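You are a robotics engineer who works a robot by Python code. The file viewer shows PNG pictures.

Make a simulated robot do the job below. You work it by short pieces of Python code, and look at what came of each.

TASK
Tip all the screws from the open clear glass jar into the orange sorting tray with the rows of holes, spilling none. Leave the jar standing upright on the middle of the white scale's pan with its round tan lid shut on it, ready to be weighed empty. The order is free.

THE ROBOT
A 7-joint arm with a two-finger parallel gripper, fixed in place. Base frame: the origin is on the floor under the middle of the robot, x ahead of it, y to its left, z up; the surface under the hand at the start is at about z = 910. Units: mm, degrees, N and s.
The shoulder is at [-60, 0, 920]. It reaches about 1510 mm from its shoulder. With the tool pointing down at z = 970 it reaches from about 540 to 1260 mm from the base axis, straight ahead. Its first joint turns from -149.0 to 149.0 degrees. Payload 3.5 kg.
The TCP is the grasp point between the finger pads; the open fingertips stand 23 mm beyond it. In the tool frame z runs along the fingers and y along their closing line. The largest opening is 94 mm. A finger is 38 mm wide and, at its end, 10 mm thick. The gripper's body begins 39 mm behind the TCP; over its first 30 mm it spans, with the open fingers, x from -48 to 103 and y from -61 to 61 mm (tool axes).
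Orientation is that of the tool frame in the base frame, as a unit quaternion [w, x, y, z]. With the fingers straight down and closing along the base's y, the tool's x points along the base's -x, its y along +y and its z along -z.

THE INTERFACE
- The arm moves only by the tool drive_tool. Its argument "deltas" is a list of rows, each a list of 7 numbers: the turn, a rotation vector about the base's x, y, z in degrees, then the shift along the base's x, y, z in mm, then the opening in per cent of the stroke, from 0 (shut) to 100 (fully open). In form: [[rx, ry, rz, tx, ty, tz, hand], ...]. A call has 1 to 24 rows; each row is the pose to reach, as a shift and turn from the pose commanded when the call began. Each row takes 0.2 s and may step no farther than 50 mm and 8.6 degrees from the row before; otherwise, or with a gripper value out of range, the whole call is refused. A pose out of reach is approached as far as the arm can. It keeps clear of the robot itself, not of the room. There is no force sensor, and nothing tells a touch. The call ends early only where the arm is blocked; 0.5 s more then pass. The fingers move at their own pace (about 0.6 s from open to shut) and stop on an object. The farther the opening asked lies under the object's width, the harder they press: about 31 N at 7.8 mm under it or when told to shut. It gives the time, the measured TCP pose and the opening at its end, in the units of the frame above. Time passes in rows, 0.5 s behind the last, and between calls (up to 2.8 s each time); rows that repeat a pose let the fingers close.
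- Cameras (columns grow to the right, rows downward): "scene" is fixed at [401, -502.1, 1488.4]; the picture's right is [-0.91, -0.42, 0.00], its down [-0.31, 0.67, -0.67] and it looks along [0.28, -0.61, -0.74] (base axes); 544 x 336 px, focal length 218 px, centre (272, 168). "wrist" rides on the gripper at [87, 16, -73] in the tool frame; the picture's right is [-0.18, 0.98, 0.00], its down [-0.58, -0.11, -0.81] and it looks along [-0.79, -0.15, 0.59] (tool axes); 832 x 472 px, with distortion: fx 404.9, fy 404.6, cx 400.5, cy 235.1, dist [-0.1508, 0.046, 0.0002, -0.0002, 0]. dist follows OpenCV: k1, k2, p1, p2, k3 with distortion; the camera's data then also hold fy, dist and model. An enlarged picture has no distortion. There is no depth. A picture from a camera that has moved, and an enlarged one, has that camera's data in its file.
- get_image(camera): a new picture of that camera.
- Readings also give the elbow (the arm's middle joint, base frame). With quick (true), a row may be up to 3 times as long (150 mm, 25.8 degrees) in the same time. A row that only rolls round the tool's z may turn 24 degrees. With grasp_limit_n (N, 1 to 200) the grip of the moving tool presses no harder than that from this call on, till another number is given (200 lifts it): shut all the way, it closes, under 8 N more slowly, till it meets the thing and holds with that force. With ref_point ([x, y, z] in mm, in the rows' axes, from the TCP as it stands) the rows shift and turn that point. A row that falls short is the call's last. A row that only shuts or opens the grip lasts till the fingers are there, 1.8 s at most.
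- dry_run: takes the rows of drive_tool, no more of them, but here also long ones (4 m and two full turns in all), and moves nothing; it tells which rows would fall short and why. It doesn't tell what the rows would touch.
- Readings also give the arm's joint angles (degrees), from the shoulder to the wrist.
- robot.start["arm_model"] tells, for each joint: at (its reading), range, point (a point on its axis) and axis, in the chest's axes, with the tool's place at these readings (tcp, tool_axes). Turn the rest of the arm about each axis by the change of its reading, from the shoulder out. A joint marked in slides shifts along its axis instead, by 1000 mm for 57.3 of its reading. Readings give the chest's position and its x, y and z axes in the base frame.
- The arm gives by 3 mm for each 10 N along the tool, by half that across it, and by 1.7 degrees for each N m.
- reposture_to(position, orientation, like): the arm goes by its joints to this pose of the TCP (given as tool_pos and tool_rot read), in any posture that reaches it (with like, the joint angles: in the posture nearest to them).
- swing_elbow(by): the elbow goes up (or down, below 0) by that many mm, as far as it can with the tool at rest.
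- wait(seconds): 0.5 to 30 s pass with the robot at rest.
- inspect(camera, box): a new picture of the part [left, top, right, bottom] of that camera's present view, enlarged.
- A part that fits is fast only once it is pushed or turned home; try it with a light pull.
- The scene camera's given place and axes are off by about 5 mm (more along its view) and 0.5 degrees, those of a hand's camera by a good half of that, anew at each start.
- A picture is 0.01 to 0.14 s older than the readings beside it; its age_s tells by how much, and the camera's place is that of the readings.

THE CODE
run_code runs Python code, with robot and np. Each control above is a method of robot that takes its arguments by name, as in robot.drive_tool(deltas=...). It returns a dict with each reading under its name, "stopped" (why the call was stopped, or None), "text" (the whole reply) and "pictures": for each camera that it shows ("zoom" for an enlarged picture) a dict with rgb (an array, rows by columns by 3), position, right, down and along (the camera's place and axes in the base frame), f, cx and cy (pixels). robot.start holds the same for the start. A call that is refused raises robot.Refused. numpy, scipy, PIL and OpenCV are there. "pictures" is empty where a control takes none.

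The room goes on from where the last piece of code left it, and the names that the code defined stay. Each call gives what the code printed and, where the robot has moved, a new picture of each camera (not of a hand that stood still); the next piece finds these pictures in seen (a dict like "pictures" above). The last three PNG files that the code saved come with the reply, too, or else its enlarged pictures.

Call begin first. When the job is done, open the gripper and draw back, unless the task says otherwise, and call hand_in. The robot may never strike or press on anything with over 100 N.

Request:
begin()

```text
The code runs in /workdir/runs/start0.
t: 0.0
tool_pos: [320.6, -1050.1, 1229.0]
tool_rot: [0.0, 0.0, 1.0, 0.001]
width: 94.0
joint angles: [70.0, 113.4, 19.6, 19.1, 0.0, -113.4, -70.0]
elbow: [289.5, -961.6, 1360.4]
chest position: [-61.4, -0.6, 918.2]
chest axes: [[1.0, 0.0, 0.0005], [0.0, 1.0, 0.0016], [-0.0005, -0.0016, 1.0]]
at 0 s; pictures: scene, wrist
```

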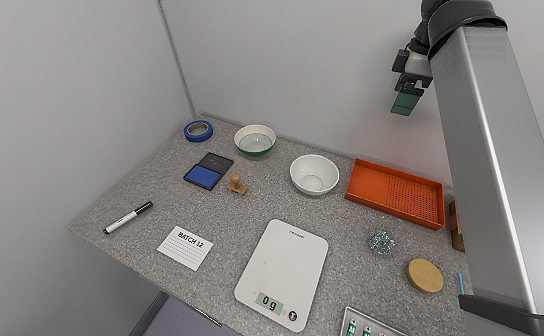

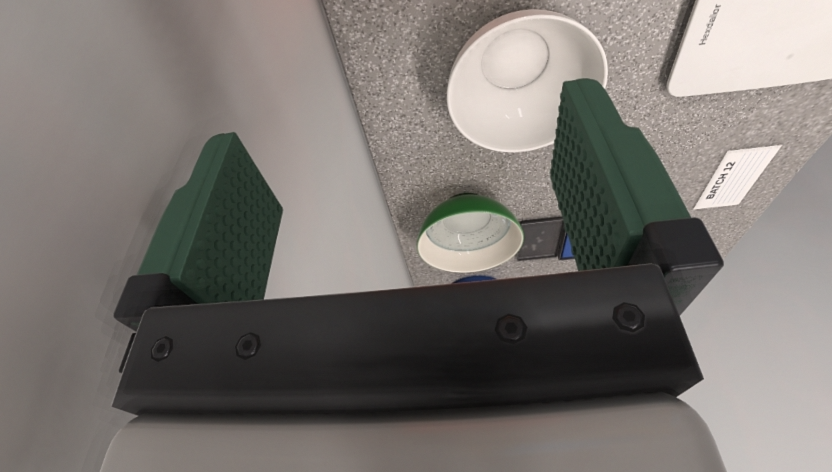

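```python
import numpy as np, json
from PIL import Image
s=robot.start
for k,v in s.items():
    if k=='pictures':
        for c,p in v.items():
            print(c,{kk:(vv if kk!='rgb' else vv.shape) for kk,vv in p.items()})
    else: print(k,v)
r=robot.inspect(camera='scene',box=[330,140,490,336])
r=robot.inspect(camera='scene',box=[355,210,455,300])
r=robot.inspect(camera='scene',box=[220,200,380,336])
```

```text
stopped None
text t: 0.0
tool_pos: [320.6, -1050.1, 1229.0]
tool_rot: [0.0, 0.0, 1.0, 0.001]
width: 94.0
joint angles: [70.0, 113.4, 19.6, 19.1, 0.0, -113.4, -70.0]
elbow: [289.5, -961.6, 1360.4]
chest position: [-61.4, -0.6, 918.2]
chest axes: [[1.0, 0.0, 0.0005], [0.0, 1.0, 0.0016], [-0.0005, -0.0016, 1.0]]
t 0.0
tool_pos [320.6, -1050.1, 1229.0]
tool_rot [0.0, 0.0, 1.0, 0.001]
width 94.0
joint angles [70.0, 113.4, 19.6, 19.1, 0.0, -113.4, -70.0]
elbow [289.5, -961.6, 1360.4]
chest position [-61.4, -0.6, 918.2]
chest axes [[1.0, 0.0, 0.0005], [0.0, 1.0, 0.0016], [-0.0005, -0.0016, 1.0]]
scene {'position': array([ 401. , -502.1, 1488.4]), 'right': array([-0.9073, -0.4204,  0.    ]), 'down': array([-0.3111,  0.6714, -0.6727]), 'along': array([ 0.2828, -0.6103, -0.74  ]), 'f': 218.1, 'cx': 272.0, 'cy': 168.0, 'age_s': 0.115, 'rgb': (336, 544, 3)}
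wrist {'position': array([  232.9, -1034.3,  1302.6]), 'right': array([1.856e-01, 9.826e-01, 6.000e-04]), 'down': array([ 0.581 , -0.1103,  0.8064]), 'along': array([ 0.7925, -0.1494, -0.5914]), 'f': 404.9, 'cx': 400.5, 'cy': 235.1, 'fy': 404.6, 'dist': array([-0.1508,  0.046 ,  0.0002, -0.0002,  0.    ]), 'model': 'radial', 'age_s': 0.03, 'rgb': (472, 832, 3)}
arm_model {'at': [69.98, 113.42, 19.59, 19.13, -0.01, -113.39, -69.98], 'range': [[-147.0, 147.0], [38.0, 138.0], [0.0, 23.0], [0.0, 23.0], [-164.0, 164.0], [-115.0, 115.0], [-172.0, 172.0]], 'point': [[0.4, 1.2, -129.1], [0.4, 1.4, 0.9], [239.9, -655.0, 304.7], [351.1, -959.9, 445.7], [351.1, -959.9, 445.7], [382.5, -1046.0, 485.6], [382.5, -1046.2, 420.6]], 'axis': [[-0.0005, -0.0016, -1.0], [-0.9396, -0.3423, 0.001], [0.3143, -0.8616, 0.3986], [0.3143, -0.8616, 0.3986], [0.3143, -0.8616, 0.3986], [-0.9396, -0.3422, 0.0012], [-0.0005, -0.0022, -1.0]], 'slides': [False, False, True, True, False, False, False], 'tcp': [382.4, -1046.4, 313.6], 'tool_axes': [[-1.0, 0.0001, 0.0005], [0.0001, 1.0, -0.0022], [-0.0005, -0.0022, -1.0]]}
at 0 s; pictures: 002_zoom.png, 003_zoom.png, 004_zoom.png
```

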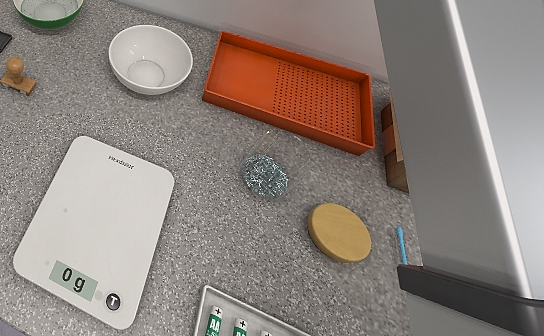

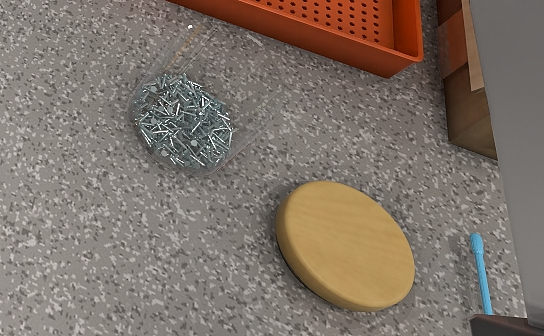

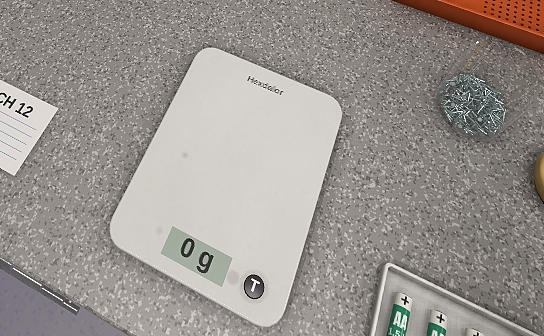

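```python
import cv2
from scipy.spatial.transform import Rotation as Rot
np.set_printoptions(precision=2,suppress=True)
def ray(p,u,v):
    if p.get('dist') is not None and 'fy' in p:
        K=np.array([[p['f'],0,p['cx']],[0,p['fy'],p['cy']],[0,0,1.]])
        xy=cv2.undistortPointsIter(np.array([[[u,v]]],float),K,np.array(p['dist'],float),None,None,(3,100,1e-9))[0,0]
    else:
        xy=np.array([(u-p['cx'])/p['f'],(v-p['cy'])/p['f']])
    d=np.array(p['along'])+xy[0]*np.array(p['right'])+xy[1]*np.array(p['down'])
    return np.array(p['position'],float),d/np.linalg.norm(d)
def onz(p,u,v,z=910):
    o,d=ray(p,u,v); return o+d*(z-o[2])/d[2]
def proj(p,P):
    P=np.atleast_2d(np.array(P,float))-np.array(p['position'])
    c=np.stack([P@np.array(p['right']),P@np.array(p['down']),P@np.array(p['along'])],1)
    x=c[:,0]/c[:,2]; y=c[:,1]/c[:,2]
    if p.get('dist') is not None and 'fy' in p:
        k1,k2,p1,p2,k3=p['dist']; r2=x*x+y*y; g=1+k1*r2+k2*r2**2+k3*r2**3
        x,y=x*g+2*p1*x*y+p2*(r2+2*x*x), y*g+p1*(r2+2*y*y)+2*p2*x*y
    return np.stack([p['cx']+p['f']*x,p['cy']+p.get('fy',p['f'])*y],1)
def tri(obs):
    A=np.zeros((3,3));b=np.zeros(3)
    for p,u,v in obs:
        o,d=ray(p,u,v);M=np.eye(3)-np.outer(d,d);A+=M;b+=M@o
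    X=np.linalg.solve(A,b)
    return X,[np.linalg.norm((np.eye(3)-np.outer(ray(p,u,v)[1],ray(p,u,v)[1]))@(X-ray(p,u,v)[0])) for p,u,v in obs]
S0=robot.start['pictures']['scene'] if 'pictures' in robot.start else robot.start['scene']
for n,(u,v,z) in dict(jar=(381,243,915),lid=(425,275,925),tray1=(345,197,940),tray2=(355,158,940),tray3=(443,184,940),tray4=(445,227,940),sc1=(272,218,925),sc2=(329,241,925),sc3=(302,334,925),sc4=(233,294,925),bowl=(314,173,950),tabc=(67,228,910),tabb=(197,114,910),box=(455,245,910),pen=(460,275,910),bat=(346,307,920)).items():
    print(n,onz(S0,u,v,z))
r=robot.inspect(camera='scene',box=[355,205,415,265])
print({k:v for k,v in r['pictures']['zoom'].items() if k!='rgb'})
im=r['pictures']['zoom']['rgb']
Image.fromarray(im).resize((im.shape[1]*2,im.shape[0]*2),Image.BICUBIC).save('a.png')
```

```text
jar [ 237.11 -850.11  915.  ]
lid [ 134.41 -805.29  925.  ]
tray1 [ 359.84 -939.62  940.  ]
tray2 [  363.71 -1121.58   940.  ]
tray3 [   87.4  -1120.88   940.  ]
tray4 [  91.08 -955.43  940.  ]
sc1 [ 534.24 -789.64  925.  ]
sc2 [ 366.88 -791.31  925.  ]
sc3 [ 365.55 -572.8   925.  ]
sc4 [ 533.44 -575.6   925.  ]
bowl [ 472.95 -983.8   950.  ]
tabc [1057.53 -521.14  910.  ]
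tabb [ 1078.63 -1139.53   910.  ]
box [  52.88 -931.69  910.  ]
pen [  48.61 -849.83  910.  ]
bat [ 292.39 -660.18  920.  ]
{'position': array([ 401. , -502.1, 1488.4]), 'right': array([-0.91, -0.42,  0.  ]), 'down': array([-0.31,  0.67, -0.67]), 'along': array([ 0.28, -0.61, -0.74]), 'f': 1221.2, 'cx': -360.8, 'cy': -207.2, 'age_s': 0.115}
at 0 s; pictures: a.png
```

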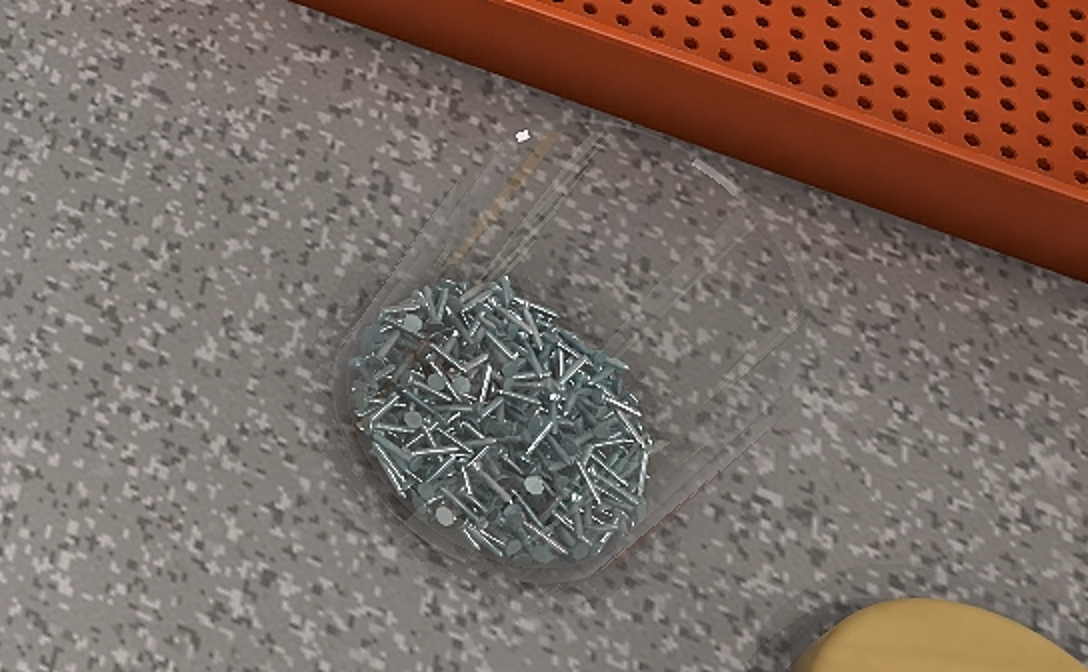

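```python
from scipy.spatial.transform import Slerp
def q2R(q): return Rot.from_quat([q[1],q[2],q[3],q[0]])
def R2q(R):
    x,y,z,w=R.as_quat(); return [float(w),float(x),float(y),float(z)]
ST={'p':np.array(robot.start['tool_pos']),'R':q2R(robot.start['tool_rot']),'hand':100.0,'last':robot.start}
def upd(r,show=True):
    ST['p']=np.array(r['tool_pos']);ST['R']=q2R(r['tool_rot']);ST['last']=r
    if show: print('t',r['t'],'pos',r['tool_pos'],'rot',r['tool_rot'],'w',r['width'],'q',r['joint angles'],'stopped',r['stopped'])
    return r
AM=robot.start['arm_model']; CH=np.array(robot.start['chest position']); CA=np.array(robot.start['chest axes']).T
def fk(q):
    T=np.eye(4)
    for i in range(7):
        d=q[i]-AM['at'][i];ax=np.array(AM['axis'][i]);ax=ax/np.linalg.norm(ax);pt=np.array(AM['point'][i]);M=np.eye(4)
        if AM['slides'][i]: M[:3,3]=ax*d*1000/57.3
        else:
            R=Rot.from_rotvec(ax*np.radians(d)).as_matrix();M[:3,:3]=R;M[:3,3]=pt-R@pt
        T=T@M
    p=T[:3,:3]@np.array(AM['tcp'])+T[:3,3];R=T[:3,:3]@np.array(AM['tool_axes']).T
    return CH+CA@p, Rot.from_matrix(CA@R)
from scipy.optimize import least_squares
def ik(p,R,q0=None):
    q0=np.array(ST['last']['joint angles'] if q0 is None else q0,float)
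    def ex(x): return [x[0],x[1],x[2],x[2],x[3],x[4],x[5]]
    def f(x):
        pp,RR=fk(ex(x)); return np.r_[pp-p,300*(RR*R.inv()).as_rotvec()]
    s=least_squares(f,[q0[0],q0[1],(q0[2]+q0[3])/2,q0[4],q0[5],q0[6]])
    return np.array(ex(s.x))
RD=Rot.from_matrix(np.array([[-1,0,0],[0,1,0],[0,0,-1.]]))
def ori(az,tilt):
    """tool -x (camera's looking side) heads to azimuth az; tilt>0 swings the fingers from straight down toward az"""
    return Rot.from_euler('z',az,degrees=True)*Rot.from_euler('y',-tilt,degrees=True)*RD
def rows_to(p,R,hand,mm=30,deg=6,p0=None,R0=None):
    p0=ST['p'] if p0 is None else p0;R0=ST['R'] if R0 is None else R0
    dp=np.array(p,float)-p0;rv=(R*R0.inv()).as_rotvec(degrees=True)
    n=int(max(1,np.ceil(np.linalg.norm(dp)/mm),np.ceil(np.linalg.norm(rv)/deg)))
    return [(p0+dp*(i/n),Rot.from_rotvec(rv*(i/n),degrees=True)*R0,hand) for i in range(1,n+1)]
def run_path(path,show=True,**kw):
    p0,R0=ST['p'].copy(),ST['R']
    r=None
    for i in range(0,len(path),24):
        ch=path[i:i+24]
        d=[[float(x) for x in np.r_[(R*R0.inv()).as_rotvec(degrees=True),np.array(p)-p0,h]] for p,R,h in ch]
        r=robot.drive_tool(deltas=d,**kw); ST['hand']=ch[-1][2]
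        upd(r,show and (i+24>=len(path) or r['stopped'] is not None))
        if r['stopped']: print(r['text']);break
        p0,R0=np.array(ch[-1][0],float),ch[-1][1]
    return r
def move(p,R=None,hand=None,mm=30,deg=6,hold=1,**kw):
    R=ST['R'] if R is None else R; hand=ST['hand'] if hand is None else hand
    path=rows_to(p,R,hand,mm,deg); path+=[path[-1]]*hold
    return run_path(path,**kw)
def rel(d=(0,0,0),rv=(0,0,0),hand=None,n=1,hold=1,**kw):
    hand=ST['hand'] if hand is None else hand
    rows=[[float(x) for x in np.r_[np.array(rv)*i/n,np.array(d)*i/n,hand]] for i in range(1,n+1)];rows+=[rows[-1]]*hold
    r=robot.drive_tool(deltas=rows,**kw);ST['hand']=hand
    upd(r)
    if r['stopped']: print(r['text'])
    return r
def pic(c): return robot.get_image(camera=c)['pictures'][c]
def zoom(c,box): return robot.inspect(camera=c,box=box)['pictures']['zoom']
def save(p,name,k=1):
    im=p['rgb'] if isinstance(p,dict) else p
    Image.fromarray(np.ascontiguousarray(im)).resize((int(im.shape[1]*k),int(im.shape[0]*k)),Image.BICUBIC).save(name)
print(fk(robot.start['joint angles'])[0])
print(ik(np.array([130,-850,1150.]),ori(0,0)))
r=move([130,-850,1150],ori(0,0))
```

```text
[  320.42 -1047.4   1229.79]
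[  77.34  114.8    12.05   12.05    0.   -114.8   -77.34]
t 3.3 pos [132.7, -850.4, 1151.8] rot [0.001, 0.0, 1.0, 0.001] w 94.0 q [77.2, 115.0, 12.3, 11.8, 0.0, -115.1, -77.2] stopped None
at 3 s; pictures: scene, wrist
```

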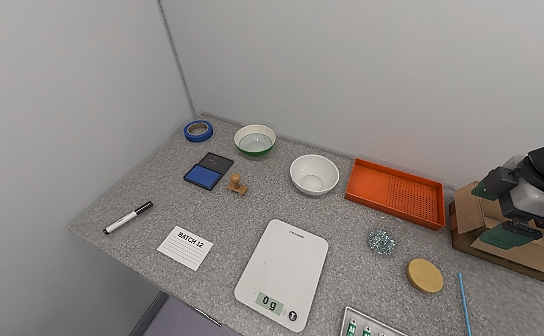

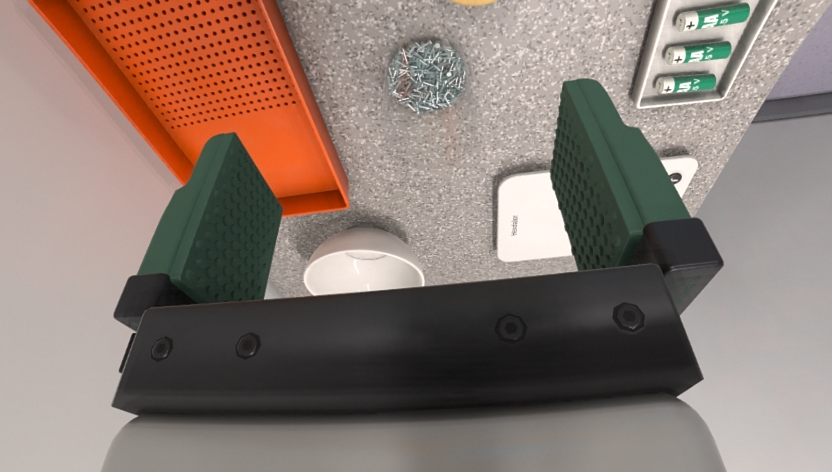

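```python
W1=seen['wrist']
Z1=zoom('wrist',[340,20,520,200]);save(Z1,'a.png',1.5)
Z2=zoom('scene',[440,120,544,290]);save(Z2,'b.png',2)
Z3=zoom('wrist',[20,0,380,240]);save(Z3,'c.png',1.3)
print({k:v for k,v in Z1.items() if k!='rgb'},Z1['rgb'].shape)
```

```text
{'position': array([  44.3, -834. , 1226.6]), 'right': array([0.18, 0.98, 0.  ]), 'down': array([ 0.58, -0.11,  0.81]), 'along': array([ 0.79, -0.15, -0.59]), 'f': 995.5, 'cx': 338.3, 'cy': 560.1, 'age_s': 0.051} (474, 832, 3)
at 3 s; pictures: a.png, b.png, c.png
```

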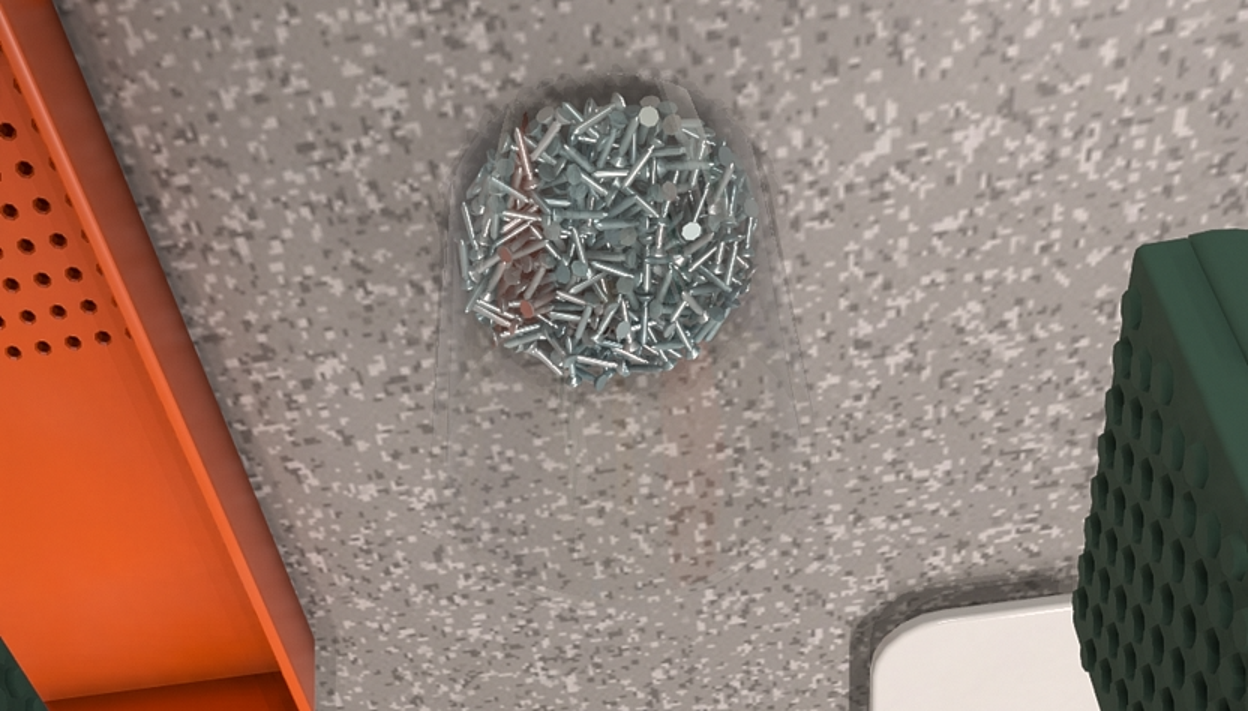

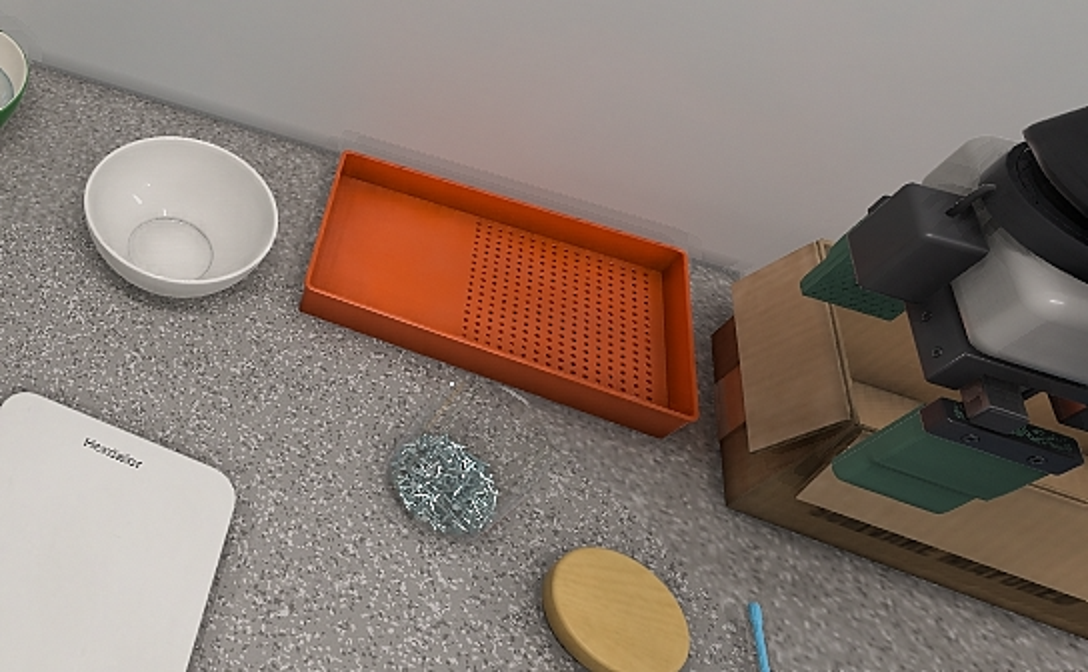

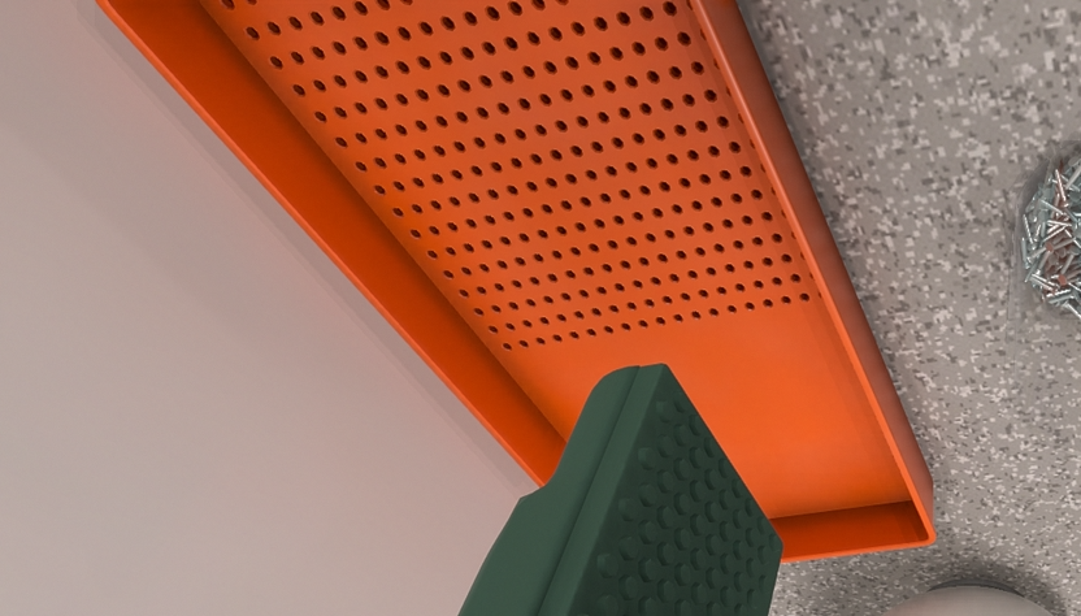

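```python
S1=pic('scene')
print(ik(np.array([225,-690,1070.]),ori(-90,15)))
r=move([225,-690,1070],ori(-90,15))
W2=r['pictures']['wrist']
print(proj(W2,[[237,-850,910],[237,-850,1010]]))
```

```text
[  66.13  114.16    6.72    6.72   -6.11 -100.33   22.04]
t 7.0 pos [223.4, -688.7, 1070.2] rot [0.091, 0.702, 0.7, -0.093] w 94.0 q [66.1, 114.3, 6.8, 6.4, -6.3, -100.6, 22.2] stopped None
Traceback (most recent call last):
  File "code5", line 4, in <module>
    W2=r['pictures']['wrist']
       ~~~~~~~~~~~~~^^^^^^^^^
KeyError: 'wrist'
at 7 s; pictures: scene, wrist
```

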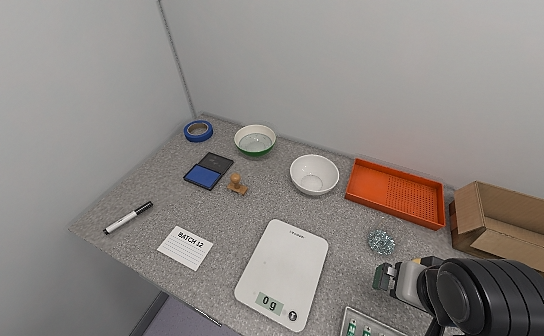

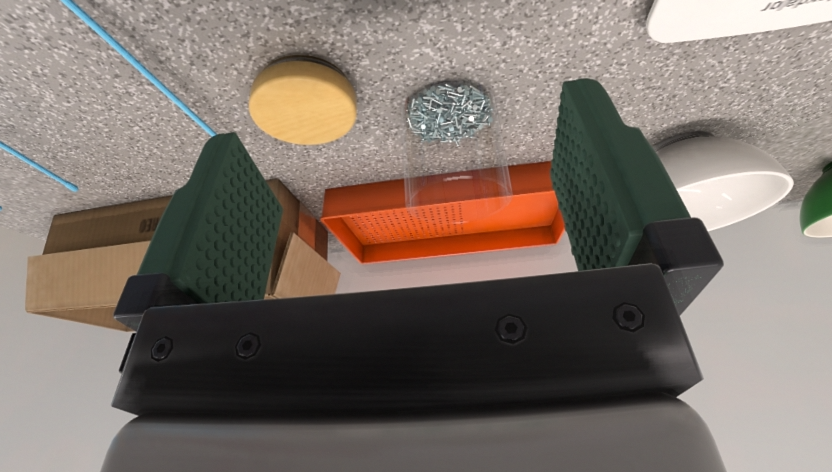

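```python
W2=seen['wrist']
Z4=zoom('wrist',[385,65,535,235]);save(Z4,'a.png',2)
Z5=zoom('wrist',[235,45,375,155]);save(Z5,'b.png',1.5)
for Z in (Z4,Z5): print({k:v for k,v in Z.items() if k!='rgb'},Z['rgb'].shape)
```

```text
{'position': array([ 240.1, -587.1, 1118.6]), 'right': array([ 0.98, -0.18,  0.05]), 'down': array([-0.11, -0.35,  0.93]), 'along': array([-0.15, -0.92, -0.37]), 'f': 1078.4, 'cx': 249.9, 'cy': 473.7, 'age_s': 0.031} (474, 832, 3)
{'position': array([ 240.1, -587.1, 1118.6]), 'right': array([ 0.98, -0.18,  0.05]), 'down': array([-0.11, -0.35,  0.93]), 'along': array([-0.15, -0.92, -0.37]), 'f': 1582.5, 'cx': 808.9, 'cy': 788.7, 'age_s': 0.031} (474, 832, 3)
at 7 s; pictures: a.png, b.png
```

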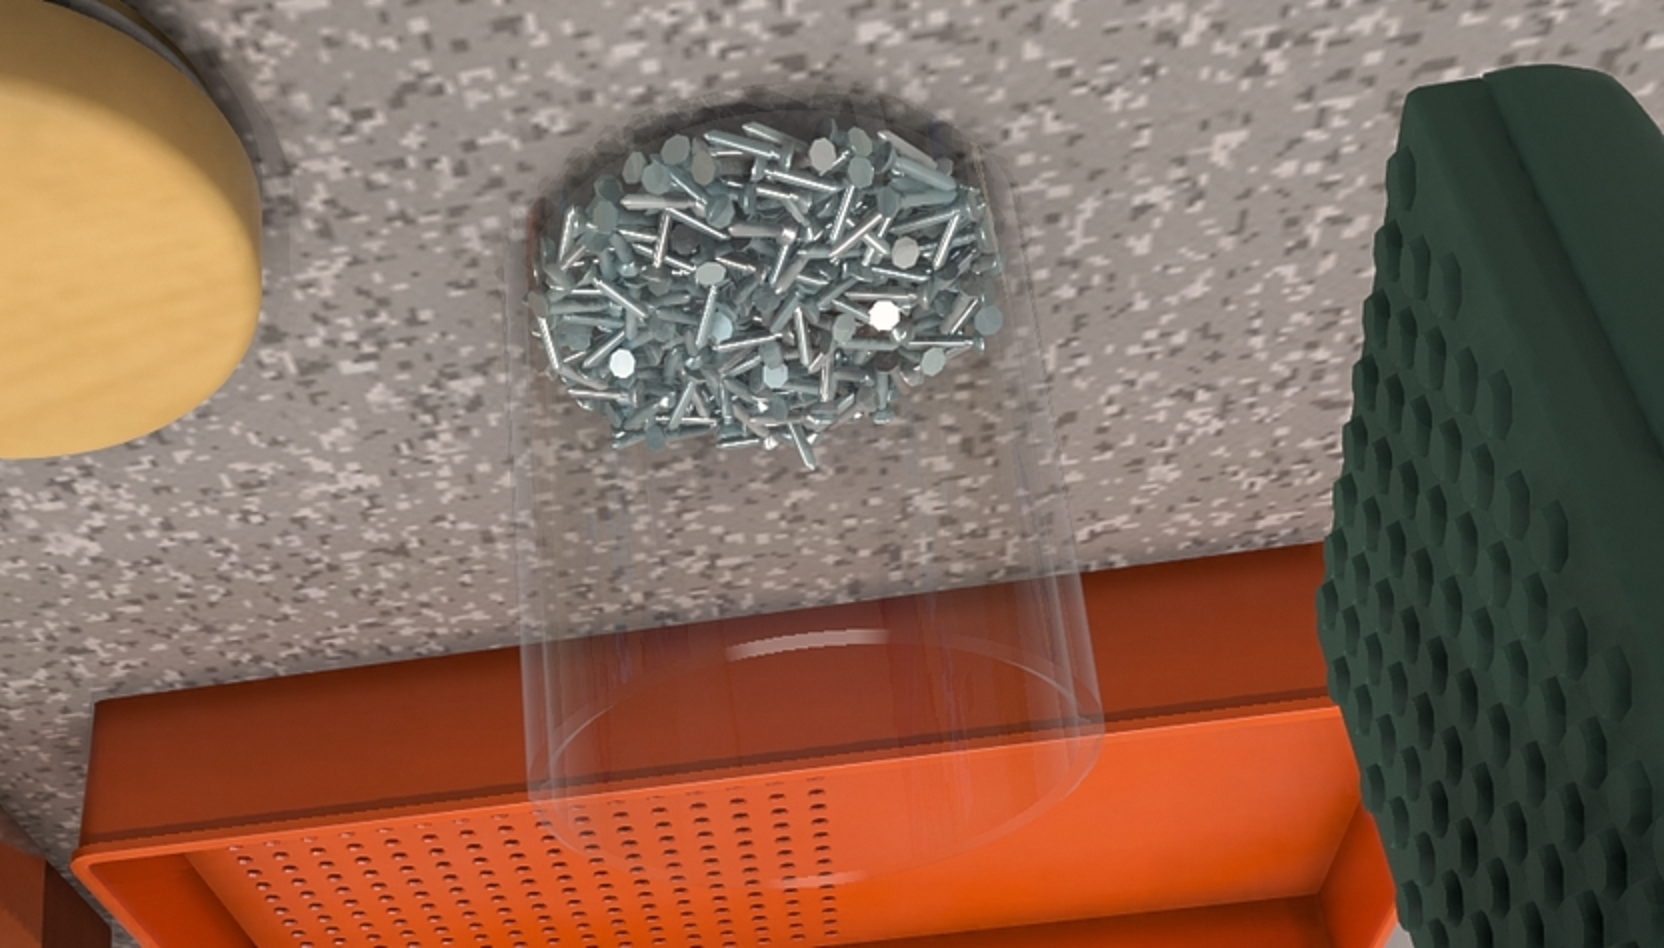

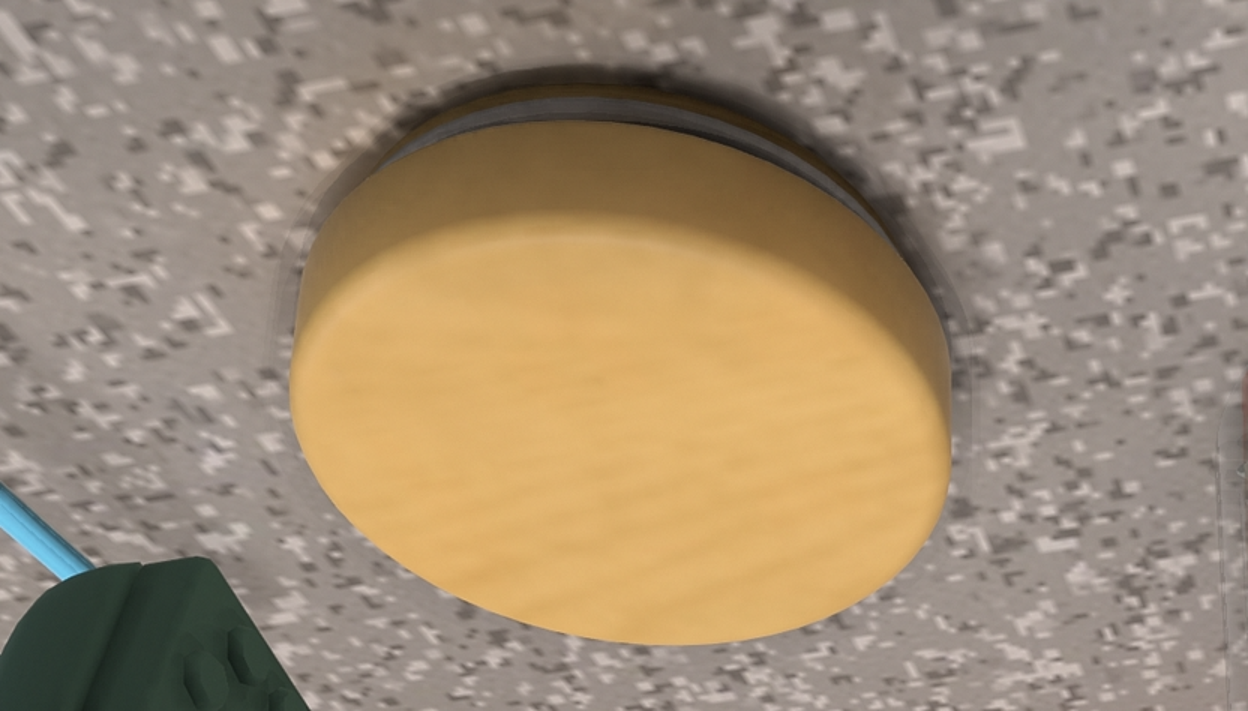

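```python
def axdist(p,u,v,c):
    o,d=ray(p,u,v);n=np.array([-d[1],d[0]]);n/=np.linalg.norm(n);return abs((np.array(c[:2])-o[:2])@n)
def sc(pts,k): return [((u+.5)/k-.5,(v+.5)/k-.5) for u,v in pts]
sil=[(Z4,)+x for x in sc([(505,260),(518,640),(528,795),(1018,200),(1083,575),(1104,730)],2)]+[(Z1,)+x for x in sc([(449,210),(433,420),(768,190),(815,420)],1.5)]
s=least_squares(lambda x:[axdist(p,u,v,x)-x[2] for p,u,v in sil],[237,-850,37]);print('jar',s.x,s.fun)
J=s.x
rim=sc([(528,795),(1104,735),(830,628),(820,888),(1040,815),(580,855)],2)
s=least_squares(lambda x:[np.linalg.norm(onz(Z4,u,v,x[0])[:2]-J[:2])-J[2] for u,v in rim],[1000]);print('rim z',s.x,s.fun)
s=least_squares(lambda x:[np.linalg.norm(onz(Z4,u,v,x[0])[:2]-J[:2])-J[2] for u,v in sc([(800,92)],2)],[910]);print('bottom z',s.x,s.fun)
# tray corners
print('tray near -x top',tri([(Z4,37,431),(Z2,348.5,210)]))
print('tray near -x bot',tri([(Z4,48,350),(Z2,331,218)]))
print('tray near +x top',tri([(Z3,934/1.3,542/1.3),(Z2,153,143.5)]))
print('tray near +x bot',tri([(Z3,932/1.3,478/1.3),(Z2,150.5,155)]))
print('tray far -x top',tri([(W2,362,263),(Z2,344,126)]))
print('tray far +x top',tri([(W2,557,243),(Z2,172,76)]))
print('hole corner',tri([(Z3,507/1.3,346/1.3),(Z2,239.5,112)]))
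print('hole corner near',tri([(Z4,815/2,778/2),(Z2,232.5,166.5)]))
print('scale H',tri([(W1,515,226),(S0,297,234)]))
```

```text
jar [ 239.71 -846.8    37.35] [-0.79  0.5   0.35  0.08  0.29 -0.33 -0.81  0.76 -0.32  0.25]
rim z [995.43] [ 0.36 -0.25  1.51  1.33 -0.43  0.14]
bottom z [915.84] [-0.]
tray near -x top (array([  93.82, -954.96,  943.63]), [np.float64(0.9958489098953572), np.float64(0.9958489098952924)])
tray near -x bot (array([  94.62, -963.41,  903.36]), [np.float64(0.6947908109253164), np.float64(0.694790810925302)])
tray near +x top (array([ 360.44, -950.14,  947.55]), [np.float64(0.9117951861965667), np.float64(0.9117951861968046)])
tray near +x bot (array([ 356.03, -954.  ,  910.89]), [np.float64(2.731784018917283), np.float64(2.7317840189171205)])
tray far -x top (array([   91.96, -1117.98,   942.83]), [np.float64(2.2309471754147667), np.float64(2.230947175414592)])
tray far +x top (array([  362.17, -1113.95,   944.93]), [np.float64(1.2400247550619519), np.float64(1.2400247550617516)])
hole corner (array([  238.27, -1098.64,   921.55]), [np.float64(2.1489617723350007), np.float64(2.14896177233527)])
hole corner near (array([ 241.12, -968.  ,  937.75]), [np.float64(1.5827094544553397), np.float64(1.5827094544552798)])
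scale H (array([ 450.1 , -769.19,  930.92]), [np.float64(1.9264832540154284), np.float64(1.9264832540155747)])
at 7 s; pictures: none, as the robot has not moved
```

```python
def linedist(p,u,v,A,B):
    o,d=ray(p,u,v);e=(B-A)/np.linalg.norm(B-A);n=np.cross(d,e);n/=np.linalg.norm(n)
    t=np.linalg.lstsq(np.stack([d,-e],1),A-o,rcond=None)[0]
    return round(float((o-A)@n),1),round(float(t[1]))
Wp=np.array([320.6,-1050,1401.]);A=CH+[0,0,1]
for u,v in [(473,290),(430,62),(508,30),(544,150),(461,305),(463,26),(421,5),(495,12)]: print((u,v),linedist(S0,u,v,A,Wp))
print('wall foot',onz(Z2,100/2,76/2),onz(Z2,330/2,150/2),onz(Z2,720/2,265/2))
print('box corner bottom',onz(Z2,725/2,505/2))
print('box flap',tri([(S1,455,193),(W2,340,274)]),tri([(S1,459,234),(W2,293,233)]))
print('table edge',onz(S0,67,228),onz(S0,240,333))
for nm,p,R in [('grasp',[226,-850,960],ori(10,60)),('grasp18',[226,-850,960],ori(18,58)),('over',[170,-1035,1010],ori(10,60)),('t60',[170,-1035,1010],ori(10,0)),('t90',[190,-1035,1010],ori(10,-30)),('t120',[210,-1035,1020],ori(10,-60)),('t140',[225,-1035,1045],ori(10,-80))]:
    print(nm,ik(np.array(p,float),R,[75,100,10,10,0,-90,-80]),'W',np.array(p)-172*R.as_matrix()[:,2])
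```

```text
(473, 290) (-40.7, 769)
(430, 62) (-38.7, 1110)
(508, 30) (51.5, 1105)
(544, 150) (46.1, 926)
(461, 305) (-54.3, 751)
(463, 26) (10.4, 1154)
(421, 5) (-35.5, 1244)
(495, 12) (46.0, 1146)
wall foot [  607.15 -1160.68   910.  ] [  371.05 -1151.53   910.  ] [   47.08 -1151.43   910.  ]
box corner bottom [  60.41 -919.86  910.  ]
box flap (array([   79.11, -1060.03,   973.58]), [np.float64(1.7959975875125616), np.float64(1.7959975875126803)]) (array([  77.31, -924.74,  968.87]), [np.float64(0.6865220846230258), np.float64(0.6865220846229867)])
table edge [1057.53 -521.14  910.  ] [ 484.62 -520.94  910.  ]
grasp [ 80.9   98.14  10.22  10.22  60.35 -94.84 -83.39] W [  79.31 -875.87 1046.  ]
grasp18 [  80.6    98.28   10.82   10.82   58.89 -101.65  -87.45] W [  87.27 -895.07 1051.15]
over [ 85.45  99.43  15.46  15.46  60.91 -99.4  -84.47] W [   23.31 -1060.87  1096.  ]
t60 [  77.42  103.91   15.85   15.85    0.   -103.92  -87.42] W [  170. -1035.  1182.]
t90 [  71.79  102.58   16.07   16.07  -30.81 -104.97  -89.3 ] W [  274.69 -1020.07  1158.96]
t120 [  67.53   99.7    16.29   16.29  -61.38 -105.58  -92.35] W [  356.69 -1009.13  1106.  ]
t140 [  65.78   98.03   16.46   16.46  -81.76 -105.3   -95.67] W [  391.81 -1005.59  1074.87]
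at 7 s; pictures: none, as the robot has not moved
```

```python
r=move([240,-760,1130],ori(-60,10))
r=move([250,-850,1160],ori(10,0))
r=move([300,-850,1160],ori(10,-70))
Z6=zoom('scene',[300,110,480,290]);save(Z6,'a.png',2)
```

```text
t 8.7 pos [239.3, -759.3, 1129.0] rot [0.076, 0.496, 0.864, -0.041] w 94.0 q [68.7, 115.8, 9.8, 9.4, 1.8, -106.0, -8.3] stopped None
t 11.5 pos [250.4, -850.3, 1160.0] rot [0.0, -0.088, 0.996, -0.002] w 94.0 q [69.8, 114.6, 13.2, 12.8, -0.1, -114.2, -79.9] stopped None
t 12.5 pos [262.9, -851.8, 1159.0] rot [-0.148, -0.086, 0.985, -0.028] w 94.0 q [65.9, 113.9, 13.4, 13.0, -19.1, -115.2, -83.9] stopped None
at 13 s; pictures: scene, wrist, a.png
```

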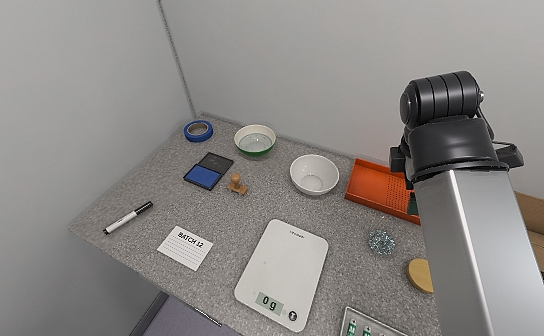

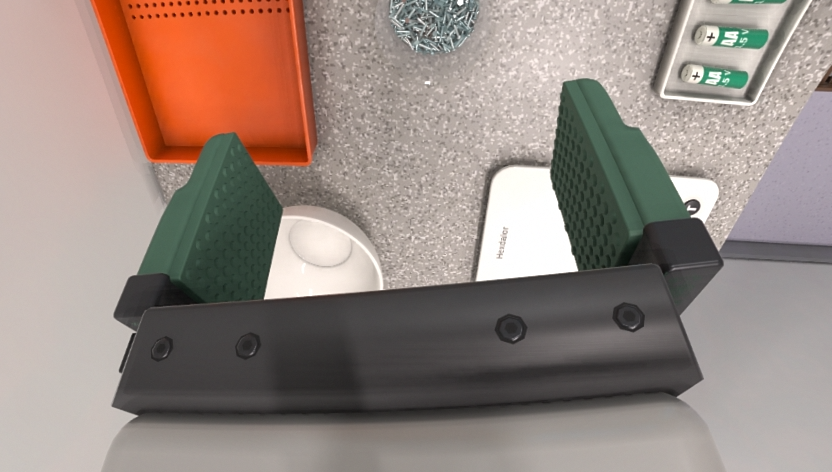

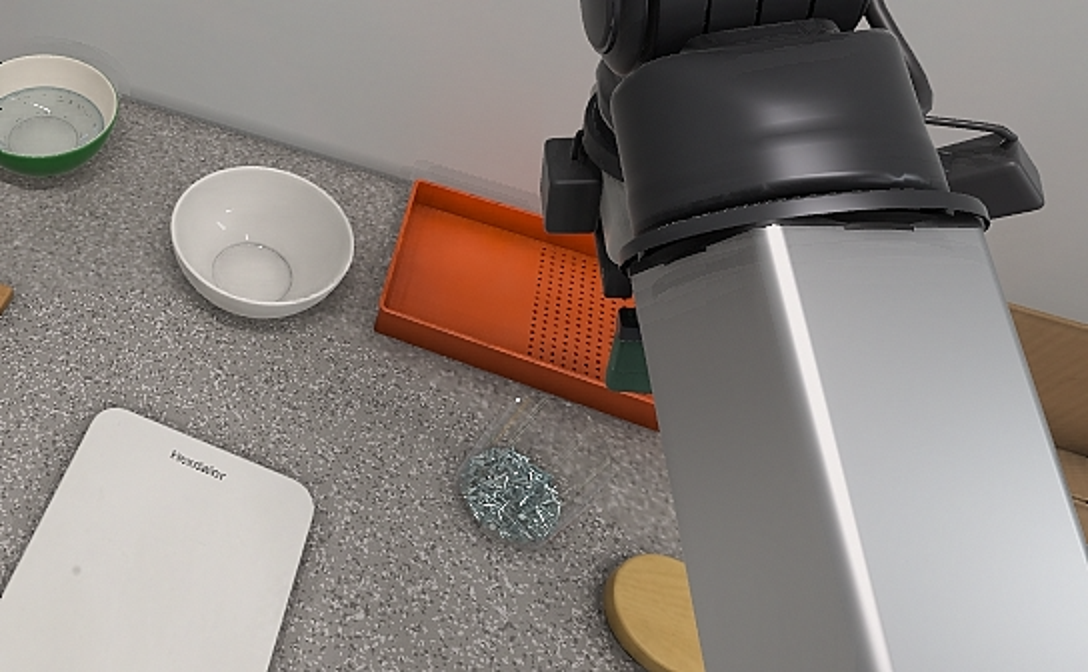

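```python
W3=seen['wrist']
def run_path(path,show=True,tol=8,**kw):
    p0,R0=ST['p'].copy(),ST['R']
    r=None
    for i in range(0,len(path),24):
        ch=path[i:i+24]
        d=[[float(x) for x in np.r_[(R*R0.inv()).as_rotvec(degrees=True),np.array(p)-p0,h]] for p,R,h in ch]
        r=robot.drive_tool(deltas=d,**kw); ST['hand']=ch[-1][2]
        upd(r,show and (i+24>=len(path) or r['stopped'] is not None))
        p0,R0=np.array(ch[-1][0],float),ch[-1][1]
        e=np.linalg.norm(ST['p']-p0);a=np.degrees((ST['R']*R0.inv()).magnitude())
        if r['stopped'] or e>tol or a>3:
            print(r['text']);raise RuntimeError(f'fell short {e:.1f} mm {a:.1f} deg')
    return r
def chain(wps,mm=30,deg=6,hand=None):
    hand=ST['hand'] if hand is None else hand
    p0,R0=ST['p'],ST['R'];path=[]
    for p,R in wps:
        path+=rows_to(p,R,hand,mm,deg,p0,R0);p0,R0=np.array(p,float),R
    return path
def check(path,every=1,verbose=False):
    q=np.array(ST['last']['joint angles']);Q=[]
    for p,R,h in path[::every]+[path[-1]]:
        q=ik(np.array(p,float),R,q);Q.append(q)
    Q=np.array(Q);print('qmin',Q.min(0),'\nqmax',Q.max(0),'\nqend',Q[-1]);return Q
path=chain([([250,-870,1110],ori(10,0)),([250,-870,1110],ori(-80,0)),([250,-870,1110],ori(-170,0)),([300,-900,1130],ori(-170,70))],deg=7)
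check(path)
r=run_path(path+[path[-1]])
Z6=zoom('scene',[280,100,460,280]);save(Z6,'a.png',2)
```

```text
qmin [  59.2   104.87   12.99   12.99  -74.41 -115.45  -82.46] 
qmax [  70.35  113.09   14.64   14.64    0.   -111.43   99.65] 
qend [  59.2   104.87   14.64   14.64  -74.41 -114.22   82.2 ]
t: 15.0
tool_pos: [250.2, -869.7, 1109.5]
tool_rot: [-0.001, 0.273, 0.962, 0.002]
width: 94.0
joint angles: [70.3, 111.5, 13.1, 12.8, 0.0, -111.8, -38.6]
elbow: [220.2, -783.8, 1245.4]
out of reach, approached as far as the arm can: row 10 (row 10: the arm would meet the robot's body; short by 0.0 mm and 6.0 degrees)
joints allow a turn about the tool's z of: [0.0, -130.0]
chest position: [-59.4, -1.1, 919.7]
chest axes: [[1.0, 0.0, 0.0005], [0.0, 1.0, 0.0013], [-0.0005, -0.0013, 1.0]]
Traceback (most recent call last):
  File "code10", line 28, in <module>
    r=run_path(path+[path[-1]])
  File "code10", line 13, in run_path
    print(r['text']);raise RuntimeError(f'fell short {e:.1f} mm {a:.1f} deg')
                     ^^^^^^^^^^^^^^^^^^^^^^^^^^^^^^^^^^^^^^^^^^^^^^^^^^^^^^^^
RuntimeError: fell short 0.6 mm 103.7 deg
at 15 s; pictures: scene, wrist
```

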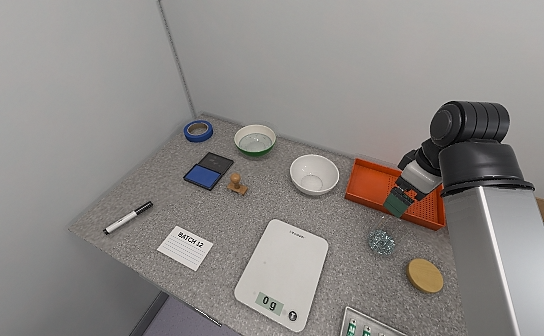

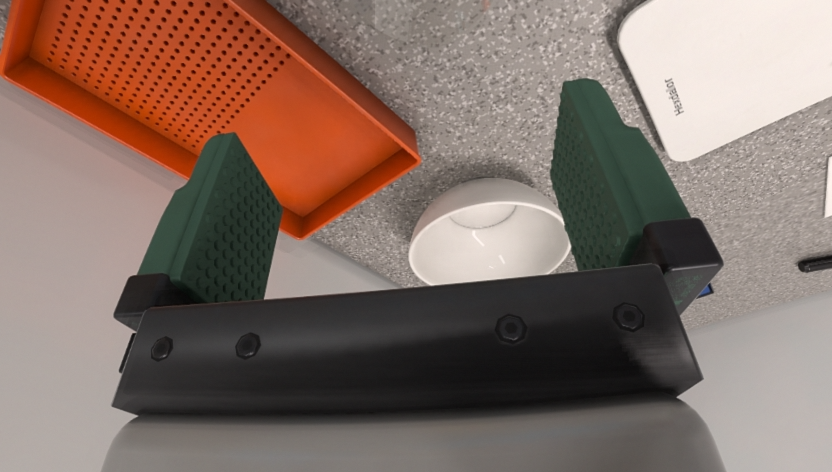

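```python
W4=seen['wrist']
def dry(path):
    p0,R0=ST['p'],ST['R']
    k=int(np.ceil(len(path)/23));sub=path[k-1::k]
    if sub[-1] is not path[-1]: sub=sub+[path[-1]]
    d=[[float(x) for x in np.r_[(R*R0.inv()).as_rotvec(degrees=True),np.array(p)-p0,h]] for p,R,h in sub]
    r=robot.dry_run(deltas=d);print('DRY:',r['text']);return r
def jchain(qs,mm=30,deg=6,hand=None):
    hand=ST['hand'] if hand is None else hand
    q0=ik(ST['p'],ST['R']);path=[]
    for q in qs:
        q=np.array(q,float)
        T=[fk(q0+(q-q0)*t) for t in np.linspace(0,1,21)]
        n=int(np.ceil(max(max(np.linalg.norm(T[i+1][0]-T[i][0])/mm,np.degrees((T[i+1][1]*T[i][1].inv()).magnitude())/deg) for i in range(20))*20))
        path+=[fk(q0+(q-q0)*i/n)+(hand,) for i in range(1,n+1)];q0=q
    return path
qa=[70.3,110.5,13,13,0,-92,-38.6];qb=[70.3,110.5,13,13,0,-92,100]
qc=ik(np.array([300,-920,1120.]),ori(-165,70),[60,105,14,14,-70,-110,85]);print(qc,fk(qa)[0])
path=jchain([qa,qb,qc],deg=7)
print(len(path),np.array([p for p,R,h in path]).min(0))
r=dry(path[:24])
```

```text
[  59.53  104.29   14.68   14.68  -73.42 -109.11   81.27] [ 271.12 -926.93 1104.03]
35 [ 257.28 -935.75 1084.79]
DRY: every row is in reach
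at 15 s; pictures: scene, wrist
```

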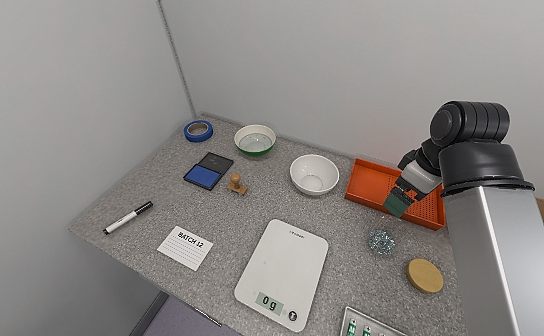

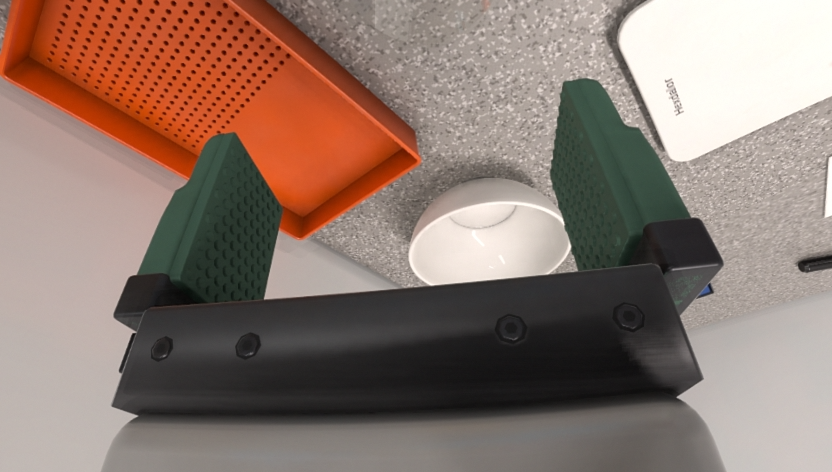

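```python
r=run_path(path[:24])
r=dry(path[24:])
r=run_path(path[24:]+[path[-1]])
Z6=zoom('scene',[300,130,440,260]);save(Z6,'a.png',2)
```

```text
t 20.3 pos [269.7, -928.6, 1096.3] rot [0.151, 0.984, 0.093, -0.015] w 94.0 q [69.3, 110.1, 13.2, 12.9, -6.3, -93.6, 98.7] stopped None
DRY: every row is in reach
t 22.8 pos [300.7, -921.3, 1120.6] rot [0.074, 0.812, 0.104, -0.57] w 94.0 q [59.5, 104.4, 14.8, 14.5, -73.7, -109.3, 81.4] stopped None
at 23 s; pictures: scene, wrist, a.png
```

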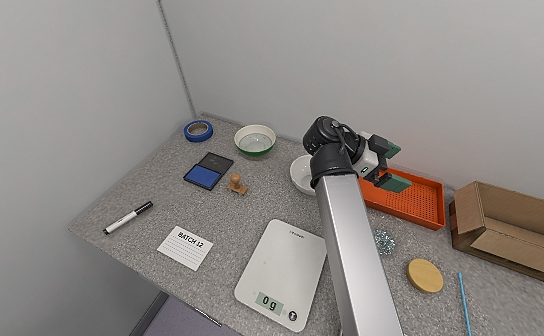

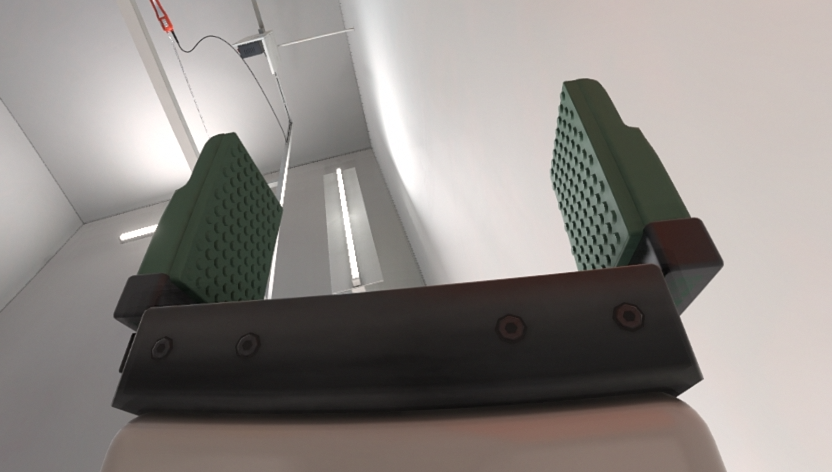

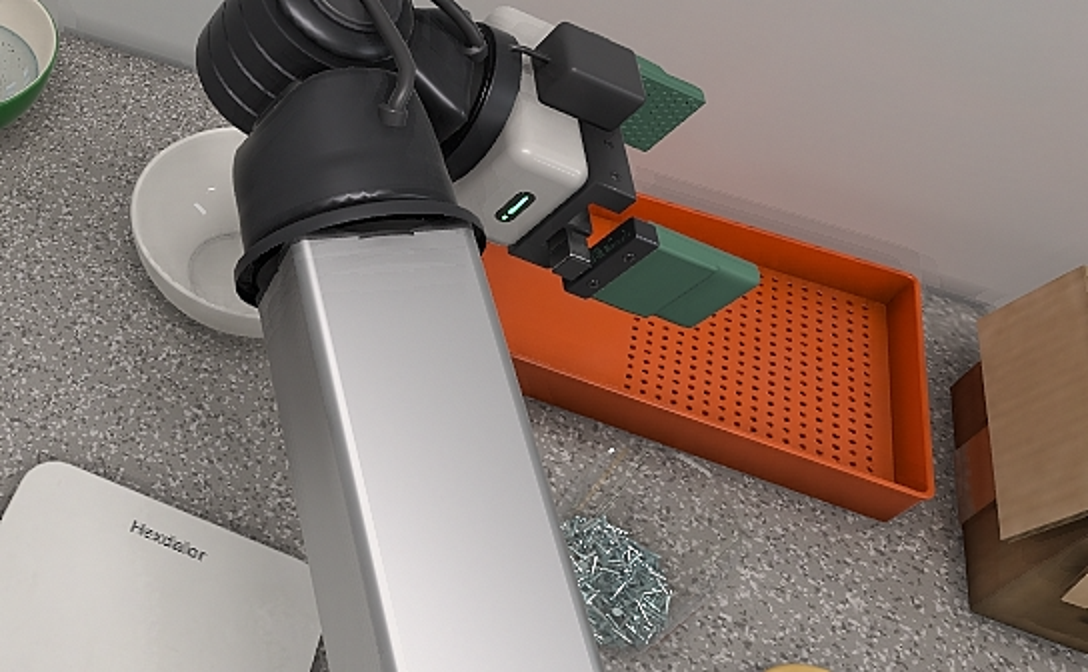

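```python
ALPHA=26;AZF=-48
RG=ori(AZF-180,-(90-ALPHA))
zt=RG.as_matrix()[:,2];print(RG.as_matrix())
JC=np.array([J[0],J[1],960.])
PG=JC-15*zt;print('PG',PG)
PRE=PG-90*zt+[0,0,35]
path=chain([([260,-870,1110],ori(-175,10)),([200,-810,1090],ori(-200,-35)),(PRE,RG)],deg=7)
check(path+rows_to(PG,RG,100,p0=PRE,R0=RG));print(len(path),PRE)
r=dry(path+rows_to(PG,RG,100,p0=PRE,R0=RG))
if 'every row is in reach' in r['text']:
    r=run_path(path+[path[-1]])
    Z6=zoom('scene',[380,200,544,336]);save(Z6,'a.png',2)
```

```text
[[ 0.29 -0.74  0.6 ]
 [-0.33 -0.67 -0.67]
 [ 0.9   0.   -0.44]]
PG [ 230.69 -836.78  966.58]
qmin [  60.06   99.33    4.7     4.7   -66.96 -114.54   83.47] 
qmax [ 78.82 111.92  14.66  14.66  36.36 -44.25 141.53] 
qend [ 75.39  99.33   6.21   6.21  36.36 -44.25 139.4 ]
23 [ 176.56 -776.67 1041.03]
DRY: every row is in reach
t 27.9 pos [175.3, -776.7, 1041.2] rot [0.218, 0.774, -0.344, 0.484] w 94.0 q [78.6, 106.4, 4.8, 4.5, 35.5, -51.5, 141.4] stopped None
at 28 s; pictures: scene, wrist, a.png
```

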